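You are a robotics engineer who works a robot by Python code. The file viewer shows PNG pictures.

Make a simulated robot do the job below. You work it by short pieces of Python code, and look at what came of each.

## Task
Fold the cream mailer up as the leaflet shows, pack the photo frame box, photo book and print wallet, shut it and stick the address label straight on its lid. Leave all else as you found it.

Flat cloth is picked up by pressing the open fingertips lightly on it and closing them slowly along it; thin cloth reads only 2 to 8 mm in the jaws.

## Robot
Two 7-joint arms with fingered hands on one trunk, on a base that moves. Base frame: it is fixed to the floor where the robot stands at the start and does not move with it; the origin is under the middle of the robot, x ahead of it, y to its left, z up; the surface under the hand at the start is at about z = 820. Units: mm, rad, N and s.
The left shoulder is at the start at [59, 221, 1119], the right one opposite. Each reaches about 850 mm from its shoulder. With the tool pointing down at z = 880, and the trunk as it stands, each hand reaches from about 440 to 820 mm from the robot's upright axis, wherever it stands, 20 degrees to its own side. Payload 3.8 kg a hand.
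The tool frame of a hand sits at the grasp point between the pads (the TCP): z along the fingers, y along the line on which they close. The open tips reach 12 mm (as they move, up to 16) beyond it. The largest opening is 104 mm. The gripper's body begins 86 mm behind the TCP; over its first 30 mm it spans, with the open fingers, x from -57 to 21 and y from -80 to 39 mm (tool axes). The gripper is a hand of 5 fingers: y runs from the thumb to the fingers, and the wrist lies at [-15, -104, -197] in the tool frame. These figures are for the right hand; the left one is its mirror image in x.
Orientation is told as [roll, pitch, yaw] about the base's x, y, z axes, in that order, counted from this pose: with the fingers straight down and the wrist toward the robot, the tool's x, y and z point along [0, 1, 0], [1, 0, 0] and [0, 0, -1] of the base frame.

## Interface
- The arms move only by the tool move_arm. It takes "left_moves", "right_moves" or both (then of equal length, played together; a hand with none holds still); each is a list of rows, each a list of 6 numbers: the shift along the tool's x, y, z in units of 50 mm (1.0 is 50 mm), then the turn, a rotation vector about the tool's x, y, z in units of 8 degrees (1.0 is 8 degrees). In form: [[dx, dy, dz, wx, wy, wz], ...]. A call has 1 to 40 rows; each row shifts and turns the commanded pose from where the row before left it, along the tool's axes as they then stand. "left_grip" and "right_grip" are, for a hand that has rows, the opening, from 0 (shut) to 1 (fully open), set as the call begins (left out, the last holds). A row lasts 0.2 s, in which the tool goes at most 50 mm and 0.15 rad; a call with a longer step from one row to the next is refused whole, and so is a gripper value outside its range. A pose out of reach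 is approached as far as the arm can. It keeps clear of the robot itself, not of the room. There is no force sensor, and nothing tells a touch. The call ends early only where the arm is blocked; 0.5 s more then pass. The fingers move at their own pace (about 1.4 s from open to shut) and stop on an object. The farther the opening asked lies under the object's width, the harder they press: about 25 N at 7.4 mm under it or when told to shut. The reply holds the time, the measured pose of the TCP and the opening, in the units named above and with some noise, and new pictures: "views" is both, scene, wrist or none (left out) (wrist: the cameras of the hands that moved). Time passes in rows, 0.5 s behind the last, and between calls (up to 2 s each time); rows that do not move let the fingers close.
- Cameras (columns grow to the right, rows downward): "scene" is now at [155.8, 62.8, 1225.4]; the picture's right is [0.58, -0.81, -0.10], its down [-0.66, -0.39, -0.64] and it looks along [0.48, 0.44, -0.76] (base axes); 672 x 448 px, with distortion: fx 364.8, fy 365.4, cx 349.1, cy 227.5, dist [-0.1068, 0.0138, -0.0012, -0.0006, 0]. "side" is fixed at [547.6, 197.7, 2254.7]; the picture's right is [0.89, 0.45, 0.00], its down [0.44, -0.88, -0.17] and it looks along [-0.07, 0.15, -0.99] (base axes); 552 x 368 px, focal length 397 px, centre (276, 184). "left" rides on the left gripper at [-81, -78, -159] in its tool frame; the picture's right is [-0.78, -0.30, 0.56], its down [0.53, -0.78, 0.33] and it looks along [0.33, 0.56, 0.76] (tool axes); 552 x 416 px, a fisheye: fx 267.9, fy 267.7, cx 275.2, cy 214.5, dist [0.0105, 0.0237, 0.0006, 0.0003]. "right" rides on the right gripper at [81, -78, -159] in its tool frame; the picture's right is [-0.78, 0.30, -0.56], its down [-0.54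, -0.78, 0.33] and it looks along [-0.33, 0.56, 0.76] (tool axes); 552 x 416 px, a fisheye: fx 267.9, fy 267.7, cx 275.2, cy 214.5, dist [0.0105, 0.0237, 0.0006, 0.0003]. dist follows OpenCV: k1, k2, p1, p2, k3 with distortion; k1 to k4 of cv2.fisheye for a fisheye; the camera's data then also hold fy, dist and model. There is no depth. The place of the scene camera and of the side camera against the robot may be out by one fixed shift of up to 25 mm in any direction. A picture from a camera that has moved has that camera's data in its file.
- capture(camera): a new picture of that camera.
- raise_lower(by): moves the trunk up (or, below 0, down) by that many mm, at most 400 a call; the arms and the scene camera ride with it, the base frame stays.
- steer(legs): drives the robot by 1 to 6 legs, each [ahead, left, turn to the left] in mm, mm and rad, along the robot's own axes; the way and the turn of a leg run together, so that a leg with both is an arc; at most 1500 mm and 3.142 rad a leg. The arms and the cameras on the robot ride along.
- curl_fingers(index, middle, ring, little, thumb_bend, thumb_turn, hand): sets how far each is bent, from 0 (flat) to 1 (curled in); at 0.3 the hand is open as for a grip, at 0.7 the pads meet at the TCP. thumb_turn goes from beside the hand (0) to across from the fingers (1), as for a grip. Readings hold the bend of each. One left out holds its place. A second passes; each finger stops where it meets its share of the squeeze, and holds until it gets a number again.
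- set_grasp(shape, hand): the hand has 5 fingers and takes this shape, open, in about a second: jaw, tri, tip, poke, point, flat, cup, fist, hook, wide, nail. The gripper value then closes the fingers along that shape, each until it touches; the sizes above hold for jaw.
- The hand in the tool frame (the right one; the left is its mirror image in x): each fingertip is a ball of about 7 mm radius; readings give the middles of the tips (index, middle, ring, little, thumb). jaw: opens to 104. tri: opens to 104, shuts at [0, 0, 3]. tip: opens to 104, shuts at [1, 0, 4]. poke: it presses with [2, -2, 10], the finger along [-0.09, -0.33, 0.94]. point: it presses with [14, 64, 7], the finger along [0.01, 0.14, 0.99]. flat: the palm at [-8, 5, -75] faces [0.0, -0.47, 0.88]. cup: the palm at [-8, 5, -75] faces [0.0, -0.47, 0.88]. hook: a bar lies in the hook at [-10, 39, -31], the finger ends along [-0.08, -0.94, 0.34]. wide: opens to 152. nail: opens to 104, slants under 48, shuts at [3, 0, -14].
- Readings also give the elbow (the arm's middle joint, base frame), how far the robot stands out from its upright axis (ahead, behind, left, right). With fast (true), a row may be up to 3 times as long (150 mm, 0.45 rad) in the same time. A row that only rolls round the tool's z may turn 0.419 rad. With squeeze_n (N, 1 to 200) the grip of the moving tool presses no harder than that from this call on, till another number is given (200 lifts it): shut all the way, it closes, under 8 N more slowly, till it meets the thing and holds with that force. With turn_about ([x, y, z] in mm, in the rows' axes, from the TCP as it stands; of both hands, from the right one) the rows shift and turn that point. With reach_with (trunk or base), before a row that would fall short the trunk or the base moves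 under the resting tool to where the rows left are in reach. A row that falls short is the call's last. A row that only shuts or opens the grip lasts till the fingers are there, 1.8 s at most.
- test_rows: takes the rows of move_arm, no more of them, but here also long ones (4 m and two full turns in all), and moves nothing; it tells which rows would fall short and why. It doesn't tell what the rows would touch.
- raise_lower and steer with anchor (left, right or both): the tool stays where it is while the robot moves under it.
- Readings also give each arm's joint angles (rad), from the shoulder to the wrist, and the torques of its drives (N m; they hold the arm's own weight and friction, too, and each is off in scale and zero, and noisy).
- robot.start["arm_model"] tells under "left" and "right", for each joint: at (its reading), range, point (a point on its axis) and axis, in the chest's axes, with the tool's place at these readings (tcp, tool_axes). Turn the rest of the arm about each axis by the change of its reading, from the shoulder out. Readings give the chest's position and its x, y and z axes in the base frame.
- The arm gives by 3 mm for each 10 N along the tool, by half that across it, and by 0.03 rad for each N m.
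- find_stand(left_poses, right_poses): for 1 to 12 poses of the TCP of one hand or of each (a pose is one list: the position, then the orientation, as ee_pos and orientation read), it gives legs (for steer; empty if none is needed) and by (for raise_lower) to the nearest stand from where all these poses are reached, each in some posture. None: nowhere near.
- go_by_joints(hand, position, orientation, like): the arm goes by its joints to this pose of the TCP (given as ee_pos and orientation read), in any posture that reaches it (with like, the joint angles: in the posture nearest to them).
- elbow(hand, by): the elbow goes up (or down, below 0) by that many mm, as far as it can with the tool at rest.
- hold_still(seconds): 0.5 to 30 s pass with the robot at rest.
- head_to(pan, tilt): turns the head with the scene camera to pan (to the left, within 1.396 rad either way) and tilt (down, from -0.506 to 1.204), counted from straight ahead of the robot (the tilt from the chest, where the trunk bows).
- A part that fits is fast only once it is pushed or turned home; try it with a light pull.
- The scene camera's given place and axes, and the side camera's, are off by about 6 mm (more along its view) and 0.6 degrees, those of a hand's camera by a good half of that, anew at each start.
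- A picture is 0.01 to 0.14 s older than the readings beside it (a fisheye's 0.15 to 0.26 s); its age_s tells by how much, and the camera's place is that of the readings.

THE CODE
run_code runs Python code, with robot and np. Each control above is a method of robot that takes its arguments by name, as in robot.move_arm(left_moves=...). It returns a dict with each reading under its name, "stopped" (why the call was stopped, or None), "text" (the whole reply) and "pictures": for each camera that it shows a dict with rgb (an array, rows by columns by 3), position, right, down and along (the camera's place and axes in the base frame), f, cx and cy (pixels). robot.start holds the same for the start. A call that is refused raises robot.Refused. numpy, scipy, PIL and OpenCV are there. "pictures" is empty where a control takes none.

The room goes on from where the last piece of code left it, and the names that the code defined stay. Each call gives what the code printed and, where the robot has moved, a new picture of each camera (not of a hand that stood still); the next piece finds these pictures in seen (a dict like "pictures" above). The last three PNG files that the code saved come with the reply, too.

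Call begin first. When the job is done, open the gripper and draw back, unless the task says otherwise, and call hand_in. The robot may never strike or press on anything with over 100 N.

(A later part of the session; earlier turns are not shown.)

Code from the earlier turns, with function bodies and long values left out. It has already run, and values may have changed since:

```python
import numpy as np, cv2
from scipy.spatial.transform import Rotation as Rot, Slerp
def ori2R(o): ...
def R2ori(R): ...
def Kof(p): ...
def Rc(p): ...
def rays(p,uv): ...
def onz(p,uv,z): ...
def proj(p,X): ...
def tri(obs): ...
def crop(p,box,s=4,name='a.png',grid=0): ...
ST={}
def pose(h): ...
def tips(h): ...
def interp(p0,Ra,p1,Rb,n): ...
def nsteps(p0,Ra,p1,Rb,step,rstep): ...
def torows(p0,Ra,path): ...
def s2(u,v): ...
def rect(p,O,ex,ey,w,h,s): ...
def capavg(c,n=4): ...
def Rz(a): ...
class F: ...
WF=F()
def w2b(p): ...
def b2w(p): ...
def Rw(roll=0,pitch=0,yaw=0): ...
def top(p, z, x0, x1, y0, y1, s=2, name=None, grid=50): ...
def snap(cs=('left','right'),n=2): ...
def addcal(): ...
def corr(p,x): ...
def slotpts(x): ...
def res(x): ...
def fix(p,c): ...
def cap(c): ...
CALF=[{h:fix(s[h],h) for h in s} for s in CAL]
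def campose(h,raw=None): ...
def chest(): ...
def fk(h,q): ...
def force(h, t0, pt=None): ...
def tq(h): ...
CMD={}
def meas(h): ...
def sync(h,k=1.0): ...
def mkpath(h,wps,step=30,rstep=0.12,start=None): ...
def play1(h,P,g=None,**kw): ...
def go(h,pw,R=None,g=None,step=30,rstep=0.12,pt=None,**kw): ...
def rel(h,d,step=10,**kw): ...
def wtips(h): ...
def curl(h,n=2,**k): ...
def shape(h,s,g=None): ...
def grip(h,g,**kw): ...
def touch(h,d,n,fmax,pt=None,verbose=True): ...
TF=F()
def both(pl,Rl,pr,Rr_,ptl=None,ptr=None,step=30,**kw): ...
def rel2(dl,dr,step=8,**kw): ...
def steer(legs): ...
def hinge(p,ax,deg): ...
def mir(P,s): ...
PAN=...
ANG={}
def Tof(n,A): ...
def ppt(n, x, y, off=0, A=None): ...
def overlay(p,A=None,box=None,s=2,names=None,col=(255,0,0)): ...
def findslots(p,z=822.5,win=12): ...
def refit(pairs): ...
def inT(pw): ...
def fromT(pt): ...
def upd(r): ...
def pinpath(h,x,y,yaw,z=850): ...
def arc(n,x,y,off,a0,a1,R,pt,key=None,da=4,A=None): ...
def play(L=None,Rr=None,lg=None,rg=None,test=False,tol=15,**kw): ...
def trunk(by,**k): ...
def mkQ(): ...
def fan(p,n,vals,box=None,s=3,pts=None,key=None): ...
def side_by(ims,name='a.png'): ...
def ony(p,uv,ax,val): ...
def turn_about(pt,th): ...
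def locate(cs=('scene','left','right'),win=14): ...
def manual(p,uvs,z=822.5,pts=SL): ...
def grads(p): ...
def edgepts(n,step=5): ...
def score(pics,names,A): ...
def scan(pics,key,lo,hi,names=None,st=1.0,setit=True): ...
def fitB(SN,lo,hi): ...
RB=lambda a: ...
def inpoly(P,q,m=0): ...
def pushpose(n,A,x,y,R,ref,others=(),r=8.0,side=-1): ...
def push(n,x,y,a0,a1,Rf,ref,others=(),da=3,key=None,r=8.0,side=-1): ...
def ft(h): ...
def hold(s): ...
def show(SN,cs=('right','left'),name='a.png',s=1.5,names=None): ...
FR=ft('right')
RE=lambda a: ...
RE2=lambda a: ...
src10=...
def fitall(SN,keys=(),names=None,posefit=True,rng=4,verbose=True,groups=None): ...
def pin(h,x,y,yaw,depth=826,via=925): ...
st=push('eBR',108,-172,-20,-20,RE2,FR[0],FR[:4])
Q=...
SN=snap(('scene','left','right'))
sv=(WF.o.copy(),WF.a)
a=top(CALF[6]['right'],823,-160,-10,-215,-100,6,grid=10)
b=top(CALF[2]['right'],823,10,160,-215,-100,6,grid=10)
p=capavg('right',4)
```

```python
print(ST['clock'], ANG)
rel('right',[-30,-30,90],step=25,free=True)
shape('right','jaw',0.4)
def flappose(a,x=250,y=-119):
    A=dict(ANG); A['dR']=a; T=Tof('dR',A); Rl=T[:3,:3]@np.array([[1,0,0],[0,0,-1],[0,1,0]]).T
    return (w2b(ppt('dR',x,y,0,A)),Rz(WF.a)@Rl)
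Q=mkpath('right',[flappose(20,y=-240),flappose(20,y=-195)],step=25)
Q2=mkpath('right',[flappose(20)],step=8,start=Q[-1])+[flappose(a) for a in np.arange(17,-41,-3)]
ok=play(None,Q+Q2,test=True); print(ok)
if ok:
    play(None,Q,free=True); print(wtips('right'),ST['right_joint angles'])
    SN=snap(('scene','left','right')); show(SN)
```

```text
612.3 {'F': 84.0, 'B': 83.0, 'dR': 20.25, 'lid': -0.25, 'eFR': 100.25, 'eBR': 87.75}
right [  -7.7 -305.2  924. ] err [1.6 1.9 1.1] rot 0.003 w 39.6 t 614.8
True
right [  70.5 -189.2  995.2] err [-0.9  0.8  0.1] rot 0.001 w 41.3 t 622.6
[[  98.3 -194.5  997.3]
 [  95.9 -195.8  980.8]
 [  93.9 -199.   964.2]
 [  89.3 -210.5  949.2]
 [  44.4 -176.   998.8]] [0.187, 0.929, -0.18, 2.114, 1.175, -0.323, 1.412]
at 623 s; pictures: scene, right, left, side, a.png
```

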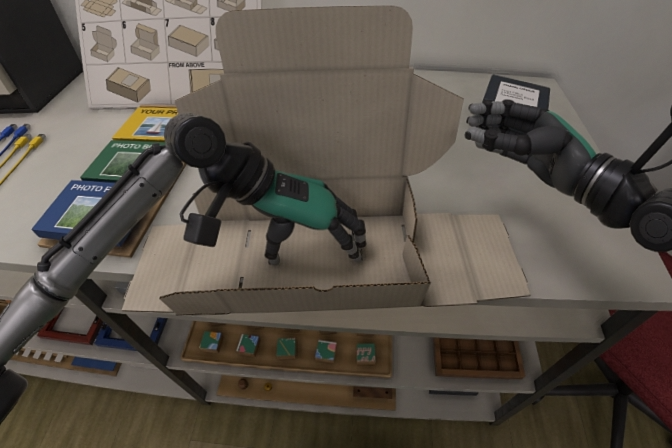

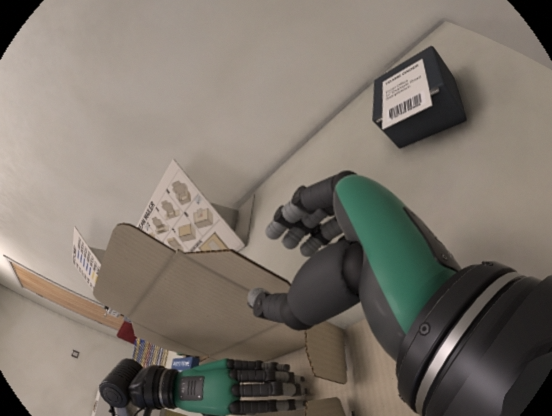

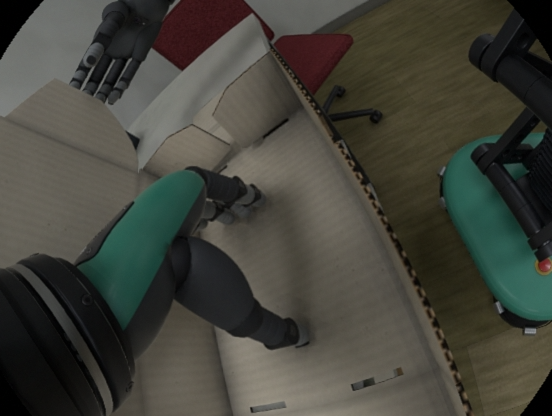

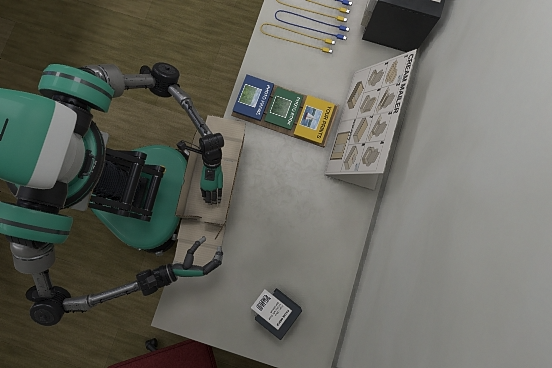

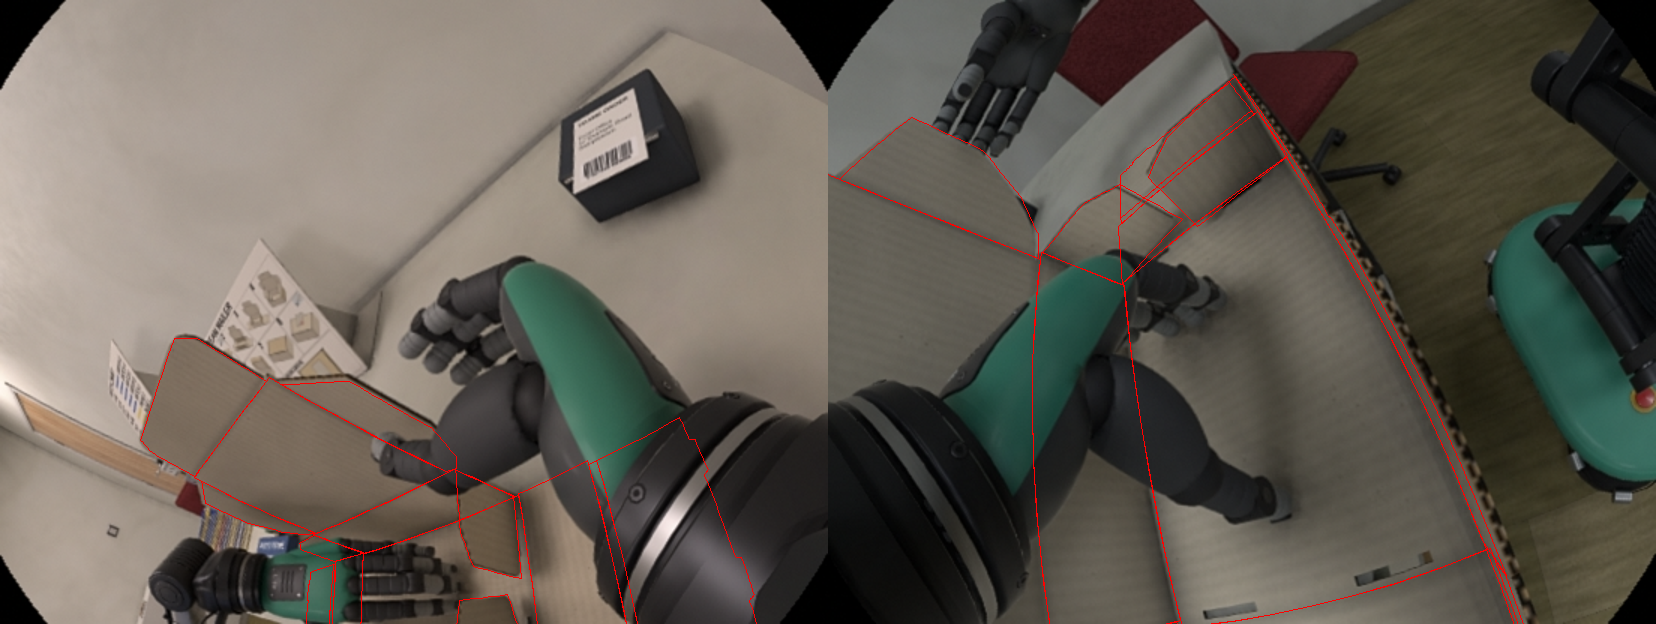

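```python
play(None,mkpath('right',[flappose(20,y=-121)],step=8))
grip('right',0.05,squeeze_n=4); hold(0.5); print(ST['right_width'])
play(None,[flappose(a,y=-121) for a in np.arange(17,-41,-3)])
SN=snap(('scene','left','right')); scan(SN,'dR',-45,10); show(SN); print(ST['right_width'],ft('right'))
```

```text
right [  96.7 -118.9  991.9] err [0.1 1.5 0. ] rot 0.002 w 41.3 t 627.8
4.8
right [ 107.5 -118.8  990.8] err [ 1.6 -0.   0.1] rot 0.003 w 6.1 t 634.2
dR [(-22.0, 1.37), (-42.0, 0.75), (-7.0, 0.6)] med 0.62
6.8 [[  6.3  10.    3.5]
 [-11.   10.3   4.3]
 [-27.5  10.2   0.5]
 [-42.9  12.5 -11.8]
 [  0.3  -9.8   3.2]]
at 635 s; pictures: scene, right, side, a.png
```

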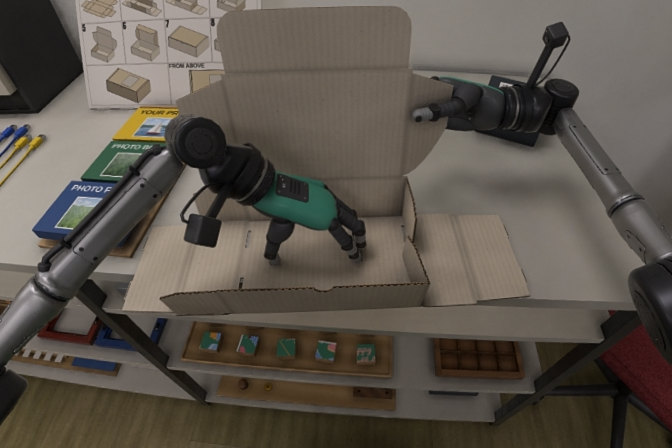

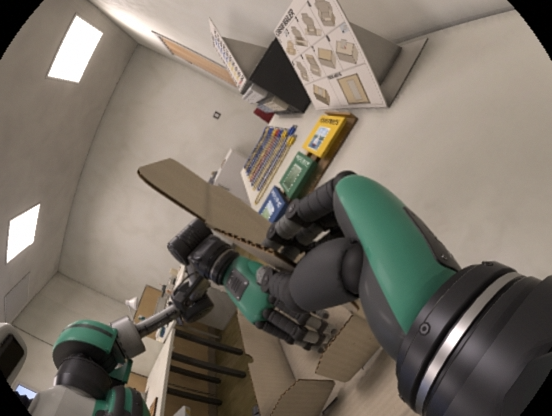

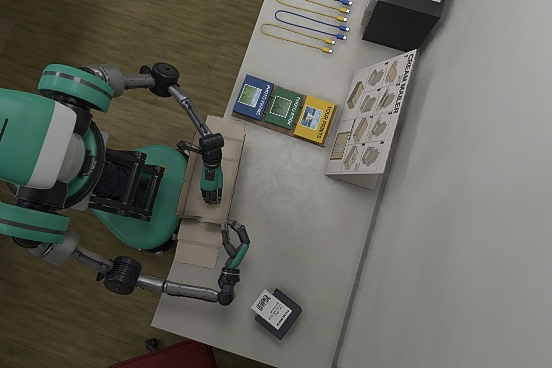

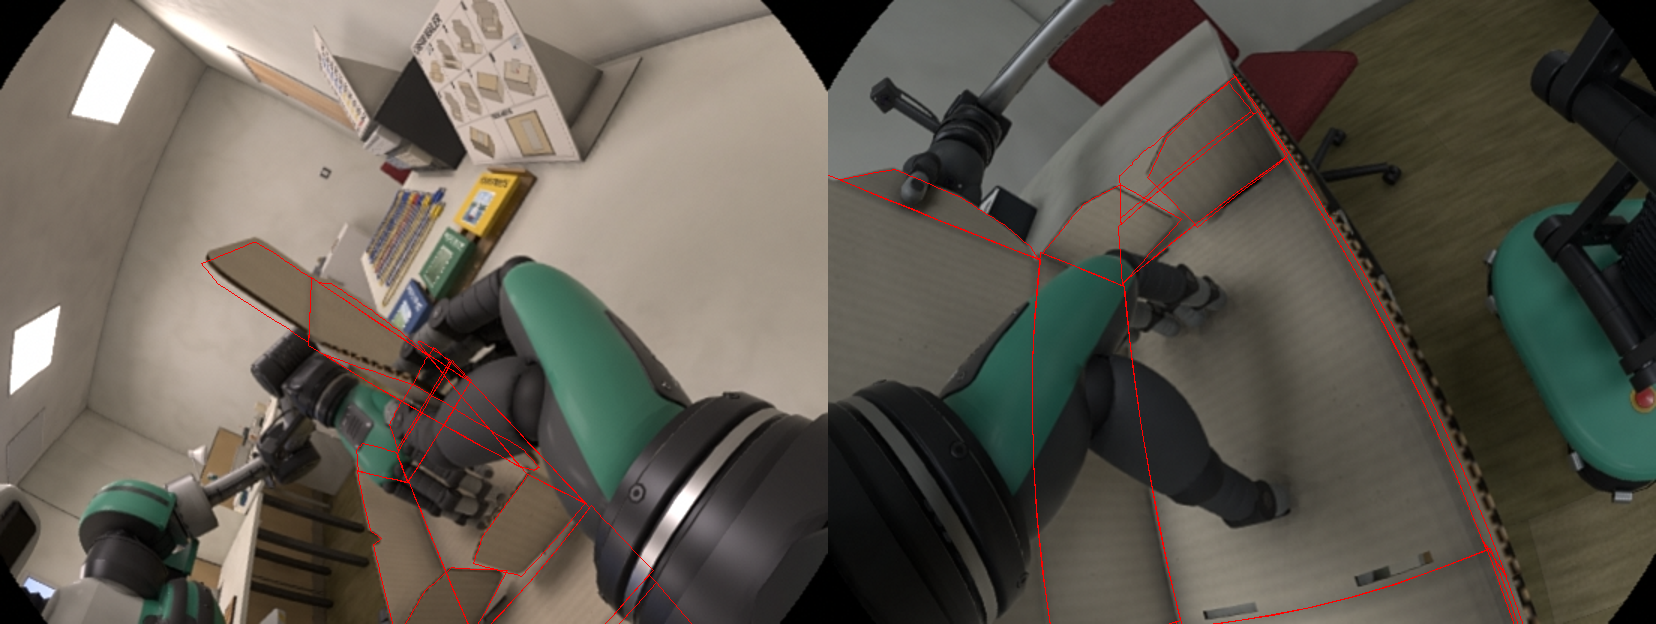

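```python
play(None,[flappose(a,y=-121) for a in (-42,-44,-46)]); hold(15)
play(None,[flappose(a,y=-121) for a in np.arange(-42,1,4)])
grip('right',0.4); hold(0.5)
play(None,mkpath('right',[flappose(0,y=-150),flappose(0,y=-235)],step=15),free=True)
ANG['dR']=0
SN=snap(('scene','left','right')); scan(SN,'dR',-20,20); fitall(SN,['F','B','lid','dR','eFR','eBR'])
```

```text
right [ 107.8 -118.5  990.8] err [ 1.2 -0.4  0.2] rot 0.005 w 6.8 t 638.3
right [  98.8 -121.3  991. ] err [-1.3 -0.3 -0.4] rot 0.007 w 4.7 t 656.1
right [ 100.3 -235.2  991.5] err [ 0.5 -0.2  0. ] rot 0.005 w 39.5 t 660.2
dR [(-12.0, 1.55), (17.0, 0.62), (10.0, 0.47)] med 0.59
fit 1.02->1.08 d [0.  1.2] 0.007 {'F': 84.0, 'B': 83.0, 'lid': 1.0, 'dR': -12.0, 'eFR': 99.5, 'eBR': 85.5} T [-143.1   31.2] 0.114
at 661 s; pictures: scene, right, side
```

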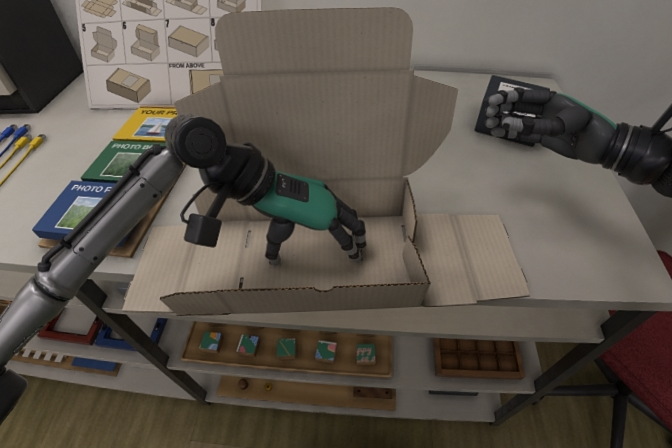

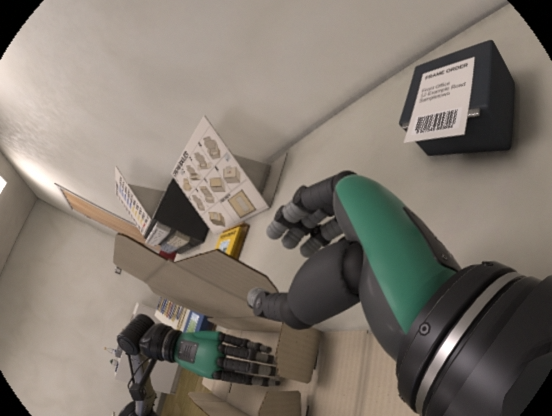

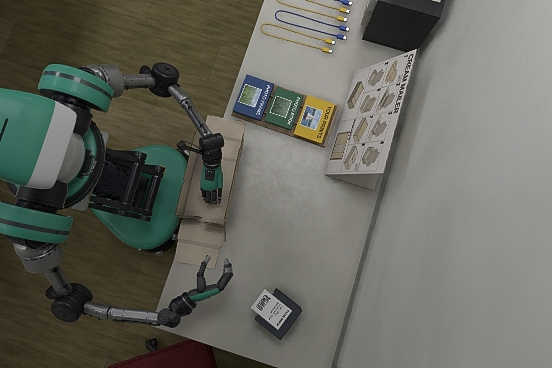

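```python
def unpin(h,z=925):
    rel(h,[0,0,14],step=4,quiet=True); sync(h); c=b2w(CMD[h][0]); go(h,[c[0]-5,c[1],z],step=20,quiet=True,free=True)
unpin('left'); go('left',[-70,250,960],Rw(0,0,-55),free=True)
go('right',[20,-260,990],free=True)
Rg=Rw(0,0,0)
Q=mkpath('right',[(w2b([-50,-220,975]),Rw(30,0,10)),(w2b([-84,-35,925]),Rg),(w2b([-83,-35,866]),Rg,12)])
play(None,Q,rg=0.4,free=True)
grip('right',0.0,squeeze_n=8); hold(0.5); print(ST['right_width'])
# carry the box frame with the hand
Ptool=b2w(CMD['right'][0]); Rtool=Rz(WF.a).T@CMD['right'][1]
o1=np.array([-140,-50,0.])@Rz(TF.a).T+TF.o; a1=TF.a
Q=mkpath('right',[(o1+Rz(a1)@Ptool,Rz(a1)@Rtool)],step=6,rstep=0.02)
play(None,Q); WF.o,WF.a=o1,a1
grip('right',0.4); hold(0.5); rel('right',[-2,0,70],step=15,free=True)
go('right',[-70,-200,960],Rw(0,0,50),free=True)
SN=snap(('scene','left','right')); fitall(SN,[],rng=8); fitall(SN,['F','B','lid','dR','eFR','eBR']); show(SN,('scene','left'))
```

```text
left [-71.4 250.1 961.4] err [-1.4  0.1  1.4] rot 0.009 w 101.5 t 668.3
right [  19.5 -258.7  988.1] err [-0.5  1.3 -1.9] rot 0.005 w 39.5 t 669.3
right [-82.9 -36.1 867.1] err [ 0.1 -1.1  1.1] rot 0.004 w 39.5 t 674.6
0.0
right [ -92.9 -105.5  866.7] err [-0.3  1.1  0.3] rot 0.005 w 0.0 t 680.1
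right [-85.3 -36.3 937.6] err [-0.4 -1.   1.2] rot 0.002 w 42.1 t 683.6
right hand would fall short: row 1, 2, 3, 4, 5, 6, 7, 8 (row 1: joint 4 at its end (1 is at the shoulder); short by 16.0 mm and 0.087 rad; another posture of the arm reaches the last pose; with reach_with the robot looks for a place from which the rows are in reach)
right fingertips at the last pose, as now bent (base frame): [[224.0, 21.0, 956.0], [239.0, 13.0, 956.0], [254.0, 4.0, 960.0], [268.0, -1.0, 972.0], [200.0, -31.0, 957.0]]
Traceback (most recent call last):
  File "code71", line 16, in <module>
    go('right',[-70,-200,960],Rw(0,0,50),free=True)
    ~~^^^^^^^^^^^^^^^^^^^^^^^^^^^^^^^^^^^^^^^^^^^^^
RuntimeError: not in reach; nothing moved
at 684 s; pictures: scene, right, left, side
```

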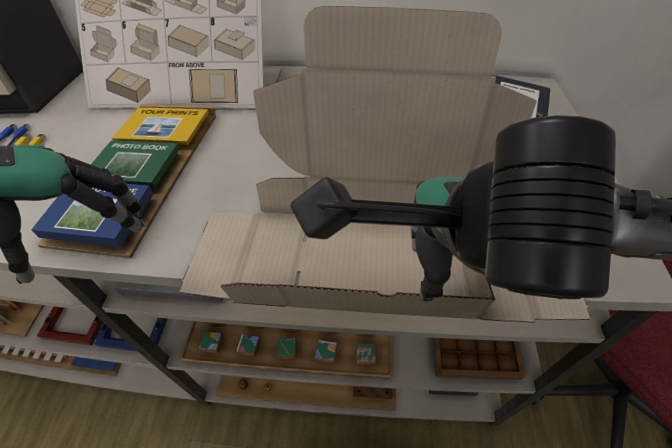

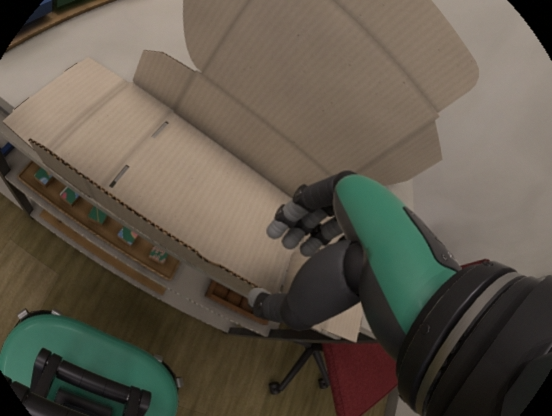

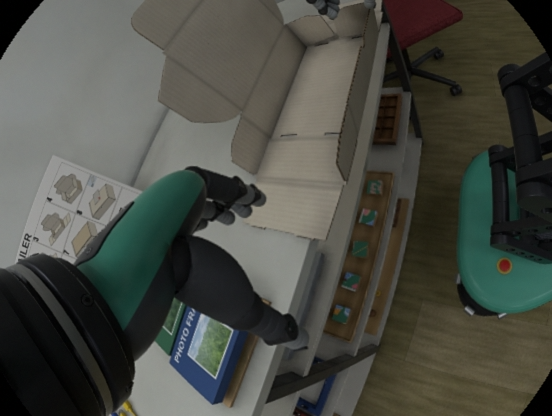

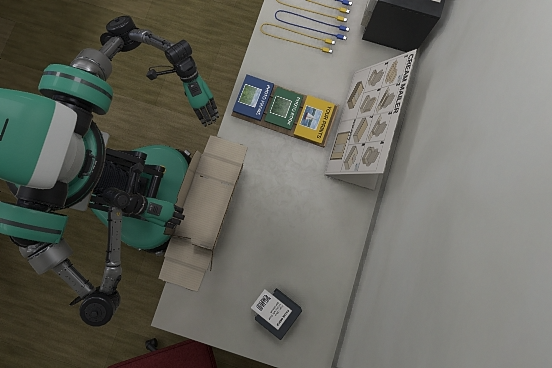

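```python
go('right',[-55,-45,940],Rw(0,0,20)); go('right',[-30,-80,940],Rw(0,0,80),free=True)
def standto(x,y,head=0.0,anchor=None):
    rx,ry,rh=ST['robot x, y, heading']; t=w2b([x,y,0]); d=Rz(-rh)@(t-[rx,ry,0]); dh=WF.a+head-rh
    d=Rz(-dh/2)@d
    k={'anchor':anchor} if anchor else {}
    r=upd(robot.steer(legs=[[float(d[0]),float(d[1]),float(dh)]],**k)); sync('left'); sync('right')
    print('stand',b2w(ST['robot x, y, heading'][:2]+[0])[:2],'%.3f'%(ST['robot x, y, heading'][2]-WF.a))
standto(-470,20,0,'both')
SN=snap(('scene','left','right')); fitall(SN,[],rng=8); fitall(SN,['F','B','lid','dR','eFR','eBR']); show(SN,('scene','left'))
```

```text
right [-54.8 -44.6 940.7] err [0.2 0.4 0.7] rot 0.003 w 42.1 t 685.2
right [-31.  -79.8 941.3] err [-1.   0.2  1.3] rot 0.006 w 42.1 t 687.5
stand [-472.6   22.9] 0.007
fit 1.13->1.30 d [-2.8 -1.8] -0.007 {} T [-142.8  -51.7] -0.008
fit 1.30->1.43 d [1.  0.5] -0.006 {'F': 81.8, 'B': 79.8, 'lid': 4.5, 'dR': -11.8, 'eFR': 97.8, 'eBR': 89.5} T [-141.7  -51.3] -0.014
at 690 s; pictures: scene, right, side, a.png
```

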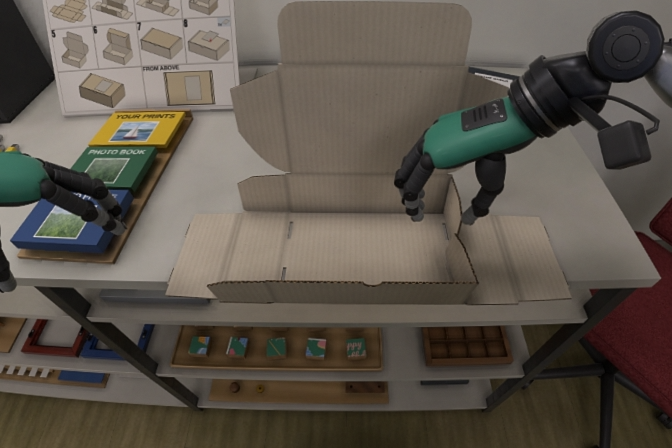

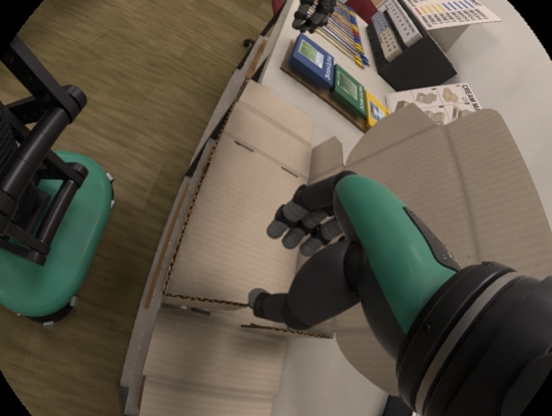

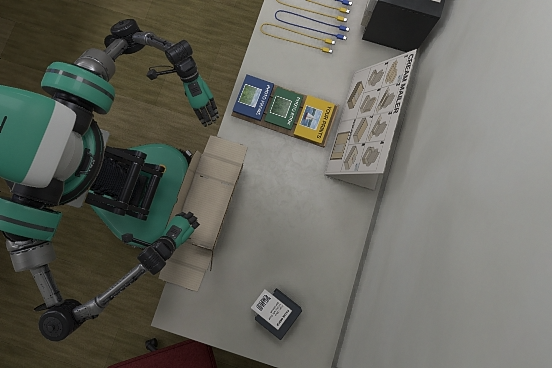

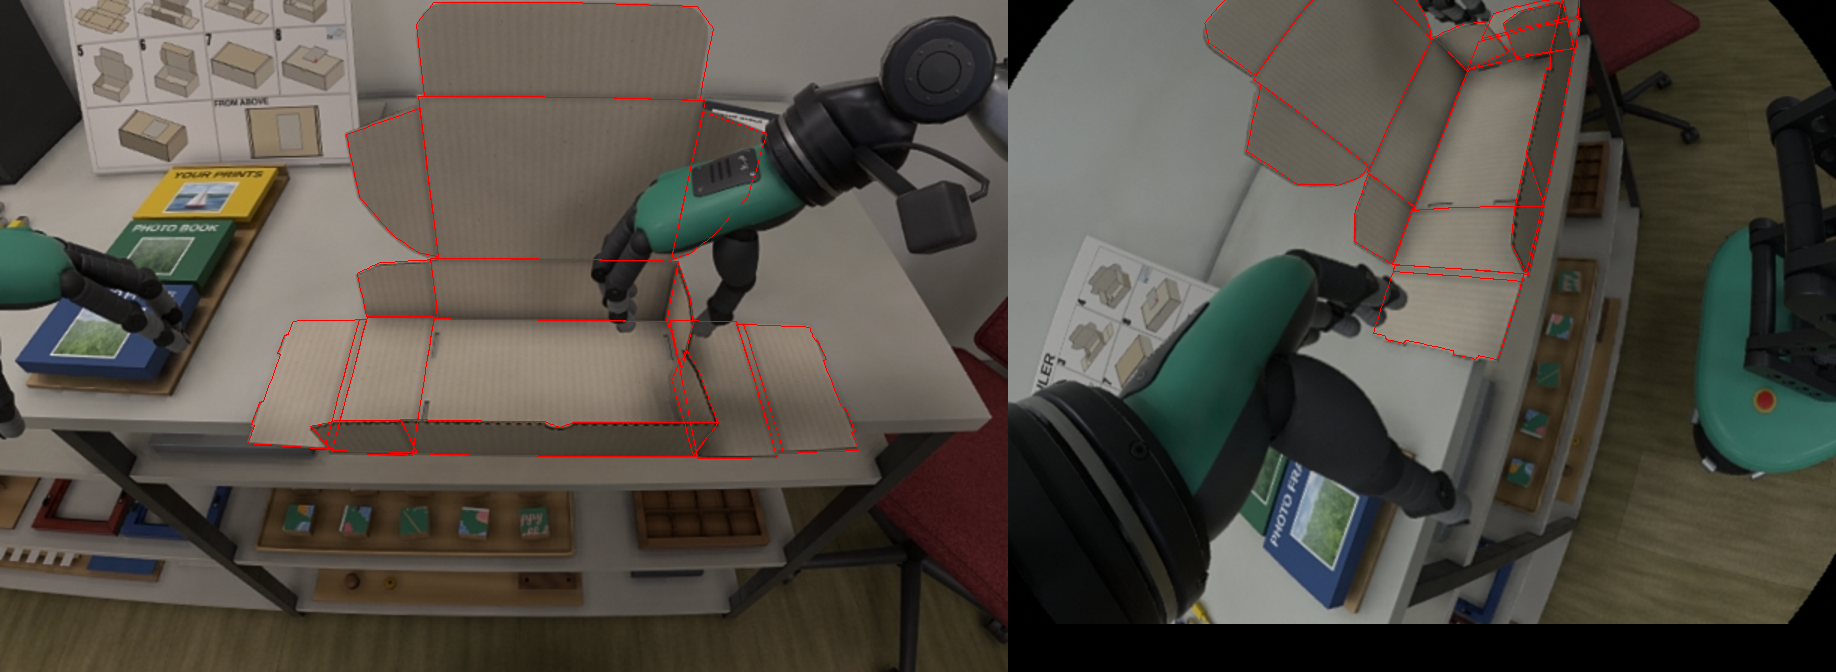

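```python
ANG['B']=82; ANG['lid']=1.5
grip('right',1.0,squeeze_n=200); t0r=pin('right',0,-15,88,828)
shape('left','flat'); hold(1); FL=ft('left'); print(FL)
REl=lambda a:Rw(0,-8,-np.interp(a,[0,118],[54,100]))
st=push('eFL',-108,168,-18,-18,REl,FL[1],FL[:4])
Q=mkpath('left',[(st[0][0]+Rz(WF.a)@[20,70,70],st[0][1]),(st[0][0]+Rz(WF.a)@[0,50,15],st[0][1]),st[0]],step=20)
Q2=push('eFL',-108,168,-18,115,REl,FL[1],FL[:4],da=3)
if play(Q+Q2,test=True):
    play(Q,free=True); print(wtips('left'))
    play(Q2)
    SN=snap(('scene','left','right')); scan(SN,'eFL',100,135); show(SN)
```

```text
pin [-0.3  0.9 -8.7]
[[-11.4  93.8 -22. ]
 [ 10.6 105.5 -20.3]
 [ 33.3  97.1 -23.8]
 [ 55.1  72.6 -32.7]
 [-39.5  56.3 -46.4]]
left hand would fall short: row 6, 7 (row 6: joint 4 at its end (1 is at the shoulder); short by 18.0 mm and 0.0 rad; another posture of the arm reaches the last pose; with reach_with the robot looks for a place from which the rows are in reach)
left fingertips at the last pose, as now bent (base frame): [[179.0, 312.0, 857.0], [200.0, 300.0, 856.0], [223.0, 309.0, 859.0], [245.0, 334.0, 865.0], [150.0, 352.0, 876.0]]
at 701 s; pictures: scene, right, left, side
```

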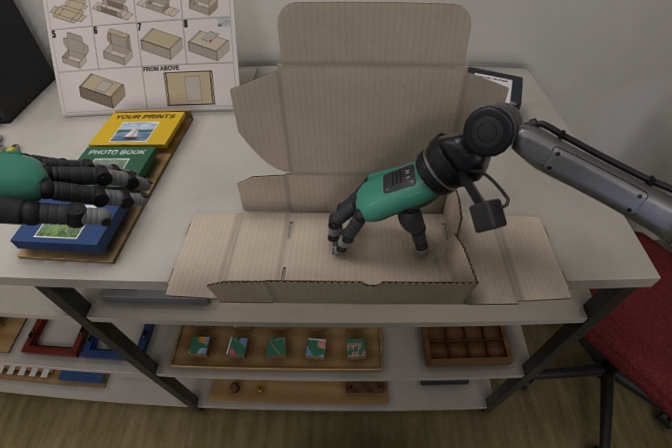

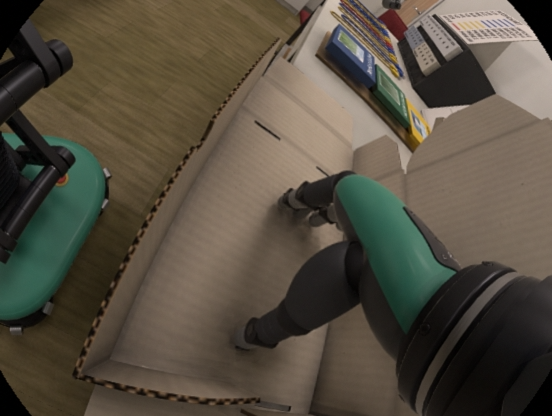

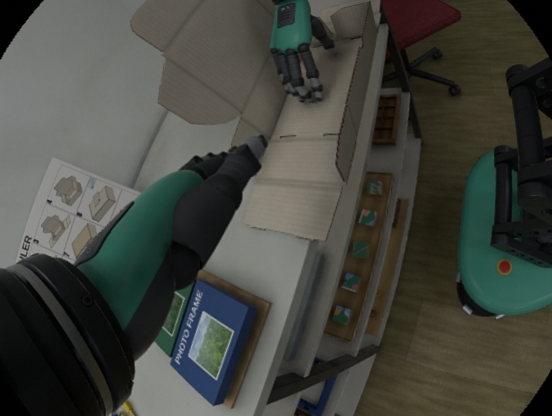

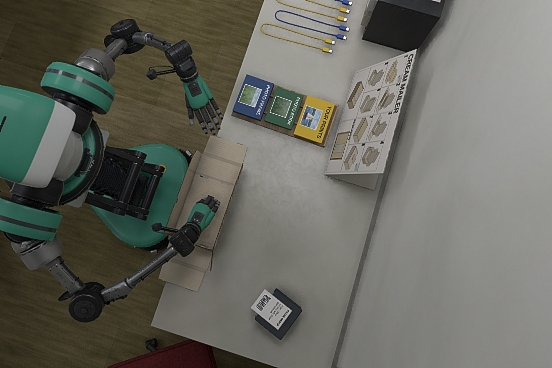

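```python
REl=lambda a:Rw(0,-10,-np.interp(a,[0,118],[66,100]))
st=push('eFL',-108,168,-12,-12,REl,FL[1],FL[:4])
Q=mkpath('left',[(st[0][0]+Rz(WF.a)@[25,95,40],st[0][1]),(st[0][0]+Rz(WF.a)@[0,65,10],st[0][1]),st[0]],step=20)
Q2=push('eFL',-108,168,-12,115,REl,FL[1],FL[:4],da=3)
if play(Q+Q2,test=True):
    play(Q,free=True); print(wtips('left'))
    play(Q2)
    SN=snap(('scene','left','right')); scan(SN,'eFL',100,135); show(SN)
```

```text
left [-171.8  248.4  806. ] err [-1.  -0.  -0.7] rot 0.006 w 0.1 t 707.3
[[-146.2  162.7  843.6]
 [-121.3  160.9  844. ]
 [-104.2  178.3  846.1]
 [ -94.3  209.5  851.2]
 [-188.7  188.7  861.1]]
left [-29.  207.3 819.4] err [0.9 1.  0.4] rot 0.007 w 0.1 t 717.0
eFL [(119.0, 1.94), (101.0, 0.98)] med 0.98
at 718 s; pictures: scene, left, side, a.png
```

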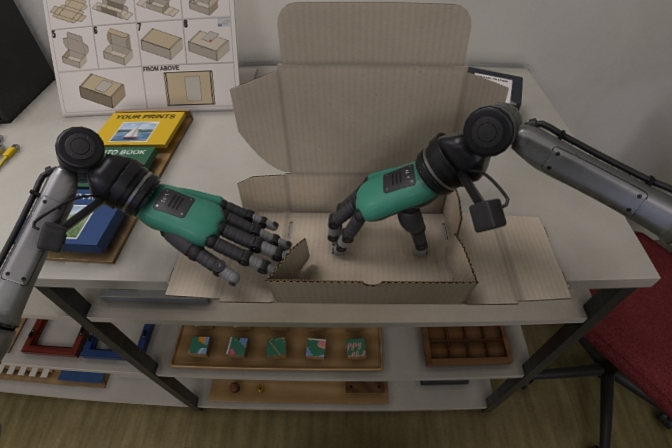

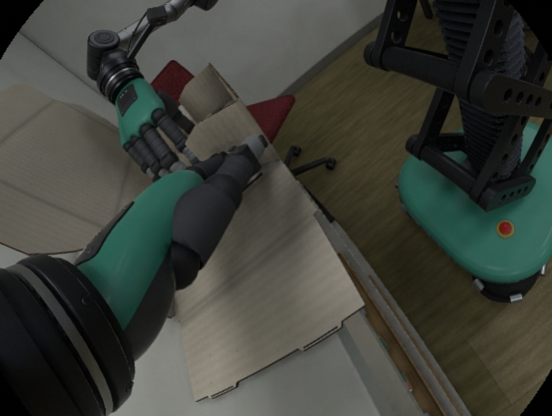

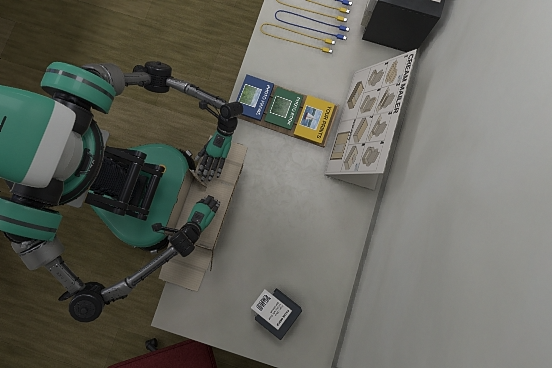

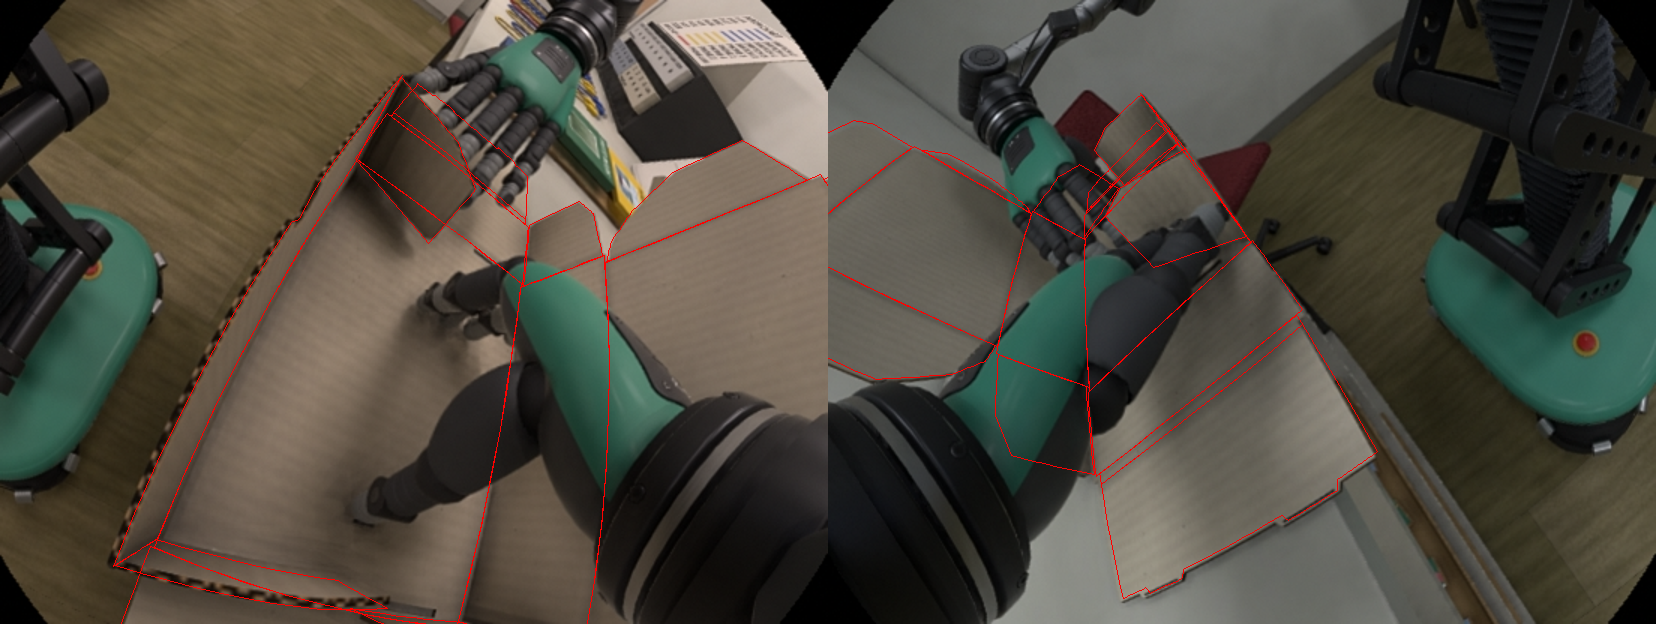

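```python
hold(10)
play(push('eFL',-108,168,115,88,REl,FL[1],FL[:4],da=4)); rel('left',[0,55,15],step=15,free=True)
RE2l=lambda a:Rw(0,-6,-np.interp(a,[0,60,118],[86,84,70]))
st=push('eBL',108,172,-20,-20,RE2l,FL[0],FL[:4])
Q=mkpath('left',[(st[0][0]+Rz(WF.a)@[-100,65,25],st[0][1]),(st[0][0]+Rz(WF.a)@[0,60,15],st[0][1]),(st[0][0],st[0][1],12)],step=20)
Q2=push('eBL',108,172,-20,116,RE2l,FL[0],FL[:4],da=3)
if play(Q+Q2,test=True):
    play(Q,free=True); print(wtips('left'))
    play(Q2)
    SN=snap(('scene','left','right')); scan(SN,'eBL',100,135); scan(SN,'eFL',75,110)
    hold(12)
    play(push('eBL',108,172,116,88,RE2l,FL[0],FL[:4],da=4)); rel('left',[0,55,15],step=15,free=True); hold(1)
    SN=snap(('scene','left','right')); scan(SN,'eBL',75,110); fitall(SN,['F','B','lid','eFL','eBL','eFR','eBR']); show(SN)
```

```text
left [-42.  230.4 819.1] err [ 0.8  1.1 -0.1] rot 0.005 w 95.8 t 731.7
left [-40.9 283.9 835.2] err [ 1.8 -0.4  1. ] rot 0.004 w 95.8 t 733.0
left [113.6 256.4 815.3] err [ 0.6 -1.2  0. ] rot 0.007 w 95.8 t 736.8
[[108.9 163.2 848.7]
 [130.6 154.1 845.2]
 [151.1 166.7 844.6]
 [172.3 191.5 855.2]
 [ 77.8 202.9 867.6]]
left [  5.4 205.3 826.9] err [-0.7  0.   0.1] rot 0.007 w 0.1 t 747.1
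eBL [(122.0, 1.19), (131.0, 0.79), (100.0, 0.73)] med 0.72
eFL [(94.0, 1.6)] med 1.12
left [ 21.8 225.3 826.1] err [ 0.1 -0.7 -0. ] rot 0.002 w 0.1 t 762.0
left [ 19.4 280.5 841.4] err [-2.2 -0.4  0.3] rot 0.004 w 0.1 t 763.3
eBL [(93.0, 1.28), (99.0, 1.2)] med 1.00
fit 0.88->1.09 d [0.5 0.2] 0.001 {'F': 81.0, 'B': 75.5, 'lid': 0.2, 'eFL': 92.2, 'eBL': 92.2, 'eFR': 97.0, 'eBR': 91.8} T [-141.2  -51. ] -0.013
at 765 s; pictures: scene, left, side, a.png
```

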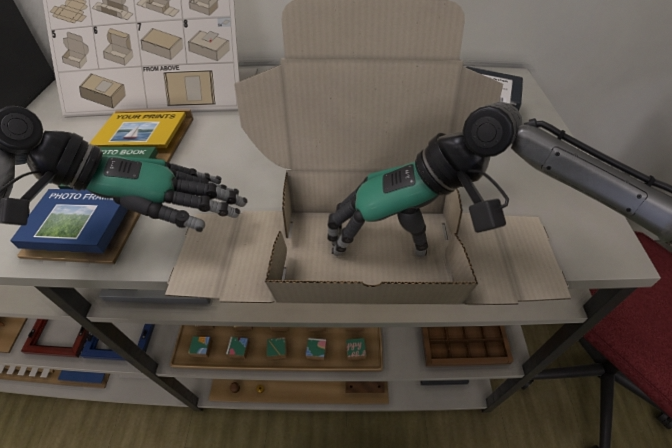

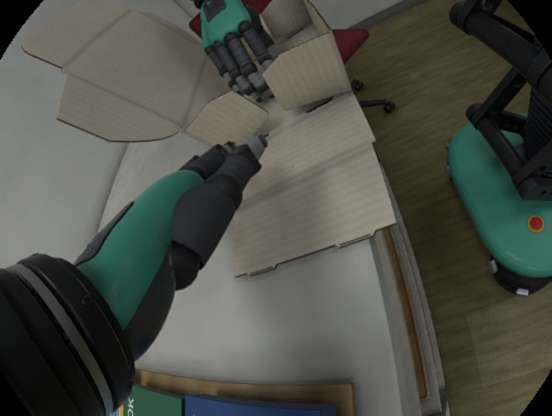

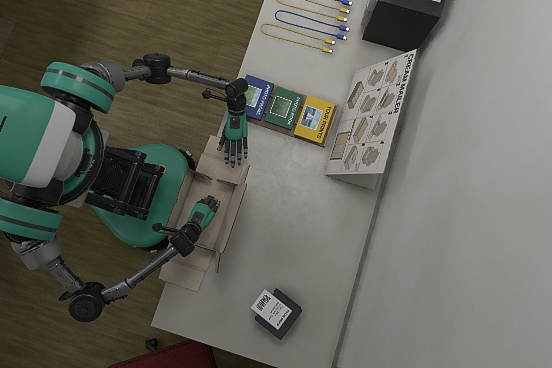

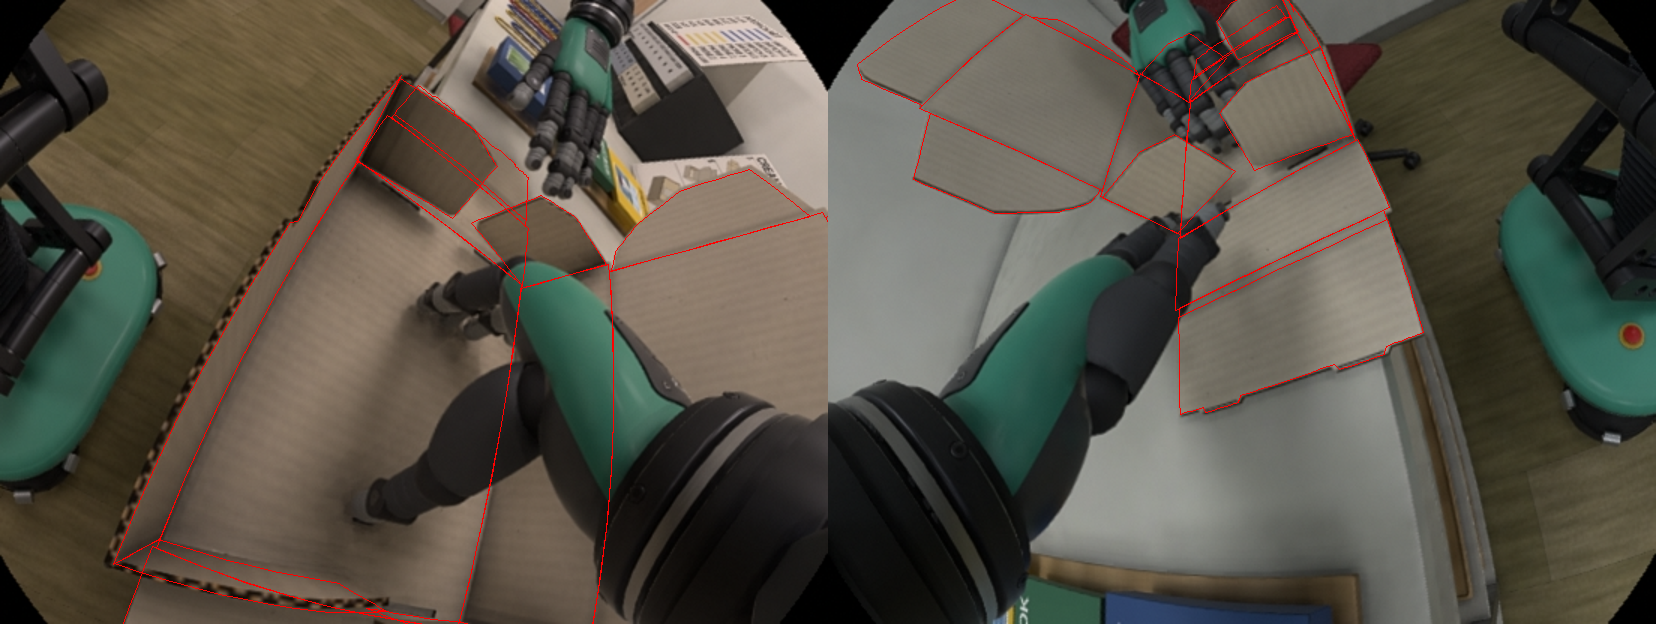

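```python
unpin('right',890); grip('right',0.6); go('right',[-5,-30,925],free=True)
go('left',[-40,300,870],Rw(0,-10,-70),free=True)
standto(-520,10,0,'both')
t0r=pin('right',-5,-35,88,825,via=900); print(wtips('right'))
FL=ft('left')
def attached(n,key,a,pt,R0_,ref,A=None,frac=1.0):
    A=dict(ANG if A is None else A); A[key]=a; T=Tof(n,A); Rr=Rot.from_rotvec(Rot.from_matrix(T[:3,:3]).as_rotvec()*frac).as_matrix()
    R=Rz(WF.a)@Rr@Rz(WF.a).T@R0_
    return (w2b(ppt(n,pt[0],pt[1],pt[2],A))-R@ref,R)
RA=Rw(0,-18,-25)
Q=mkpath('left',[(w2b([-100,245,850])-RA@FL[1],RA),(w2b([-100,245,806])-RA@FL[1],RA)],step=20)
Q2=mkpath('left',[(w2b([-63,235,806])-RA@FL[1],RA)],step=6,start=Q[-1])+[attached('IL','SL',a,(np.interp(a,[10,25],[-63,-50]),235,-8),RA,FL[1]) for a in np.arange(-2,65,2.5)]
ok=play(Q+Q2,test=True); print(ok)
if ok:
    play(Q,free=True); print(wtips('left'))
    SN=snap(('scene','left','right')); fitall(SN,['F','B','lid']); show(SN,('scene','left'))
```

```text
right [ -6.4 -29.9 924.1] err [-1.4  0.1 -0.9] rot 0.002 w 62.3 t 771.9
left [-40.  299.3 868.4] err [-0.  -0.7 -1.6] rot 0.006 w 0.1 t 773.7
stand [-518.2    9.5] -0.007
pin [ -0.4   0.3 -16.6]
[[ -8.5   5.  831. ]
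 [  8.2   5.5 831.6]
 [ 24.1   5.3 834.3]
 [ 39.6   6.7 847.2]
 [ -5.6 -72.9 831.7]]
left hand would fall short: row 14, 15, 16, 17, 18, 19, 20, 21, 22, 23 (row 14: joint 4 at its end (1 is at the shoulder); short by 12.0 mm and 0.07 rad; the last pose is in reach with the trunk moved by 100.0 mm; with reach_with the robot looks for a place from which the rows are in reach)
left fingertips at the last pose, as now bent (base frame): [[156.0, 363.0, 905.0], [174.0, 375.0, 918.0], [172.0, 388.0, 938.0], [157.0, 395.0, 967.0], [107.0, 345.0, 903.0]]
False
at 778 s; pictures: scene, right, left, side
```

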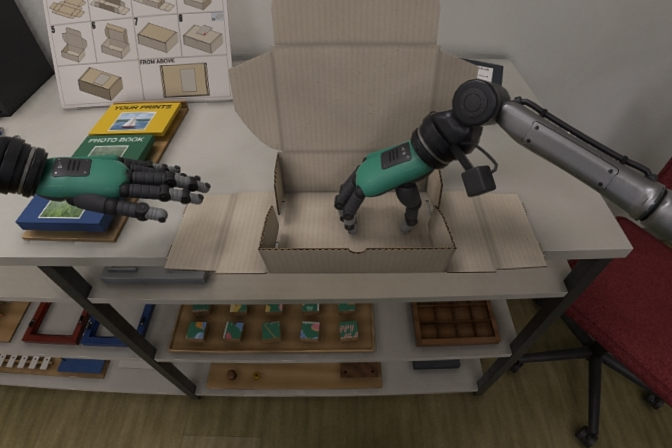

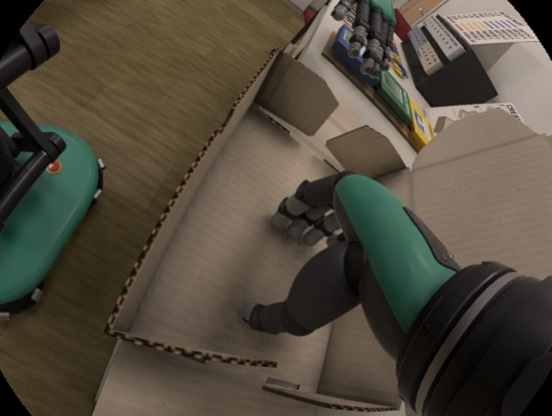

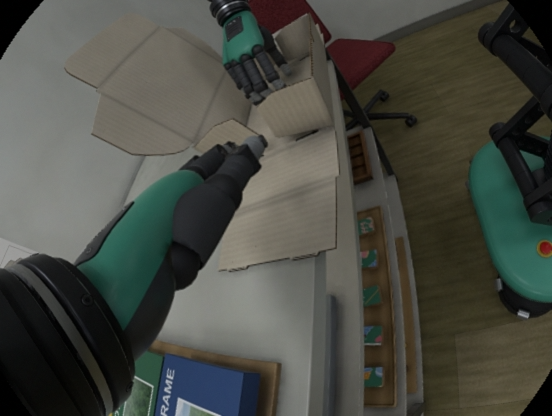

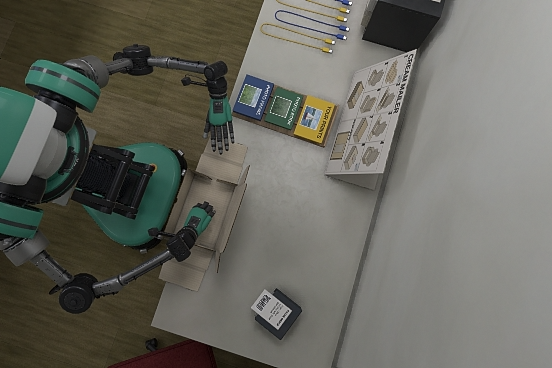

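```python
def sidepath(s,a0,a1,FTp,da=2.5):
    n='IL' if s>0 else 'IR'; key='SL' if s>0 else 'SR'; out=[]
    for a in np.linspace(a0,a1,int(np.ceil(abs(a1-a0)/da))+1)[1:]:
        R=Rw(0,np.interp(a,[40,85],[-18,-10]),-s*np.interp(a,[10,35,50],[25,80,88]))
        A=dict(ANG); A[key]=a
        out.append((w2b(ppt(n,np.interp(a,[10,35,50],[-63,-12,0]),s*np.interp(a,[10,50],[235,245]),-8,A))-R@FTp[1],R))
    return out
Q=mkpath('left',[(w2b([-100,245,850])-RA@FL[1],RA),(w2b([-100,245,806])-RA@FL[1],RA)],step=20)
Q2=mkpath('left',[(w2b([-63,235,806])-RA@FL[1],RA)],step=6,start=Q[-1])+sidepath(1,-4,95,FL)
ok=play(Q+Q2,test=True); print(ok)
if ok:
    play(Q,free=True)
    SN=snap(('scene','left','right')); fitall(SN,['F','B','lid'])
    go('left',[-63,235,806],RA,pt=FL[1],step=6); print(wtips('left'))
    play(sidepath(1,-4,12,FL,2)); a=cap('scene')
    play(sidepath(1,12,40,FL,1.2)); print(force('right',t0r))
    SN=snap(('scene','left','right')); scan(SN,'SL',20,50); show(SN,('scene','right'))
```

```text
True
left [-190.8  275.5  757.1] err [-0.9  0.2  3.2] rot 0.001 w 0.1 t 781.8
fit 0.96->1.00 d [0.8 0.5] 0.000 {'F': 81.0, 'B': 75.0, 'lid': 2.2} T [-140.5  -50.5] -0.013
left [-153.9  267.   755.4] err [-1.   1.7  1.5] rot 0.001 w 0.1 t 784.0
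[[ -83.2  220.3  809.9]
 [ -64.   236.6  807.5]
 [ -64.6  260.   803.2]
 [ -78.1  291.4  809.5]
 [-135.1  214.6  816.9]]
left [-146.5  272.4  784. ] err [-0.3  0.5 -0.8] rot 0.005 w 0.1 t 786.1
left [-29.3 312.7 838.9] err [ 1.2  0.9 -1. ] rot 0.003 w 95.8 t 791.4
[  0.2  -0.1 -15.9]
SL [(38.0, 1.35), (23.0, 0.84), (50.0, 0.78)] med 0.86
at 792 s; pictures: scene, right, left, side, a.png
```

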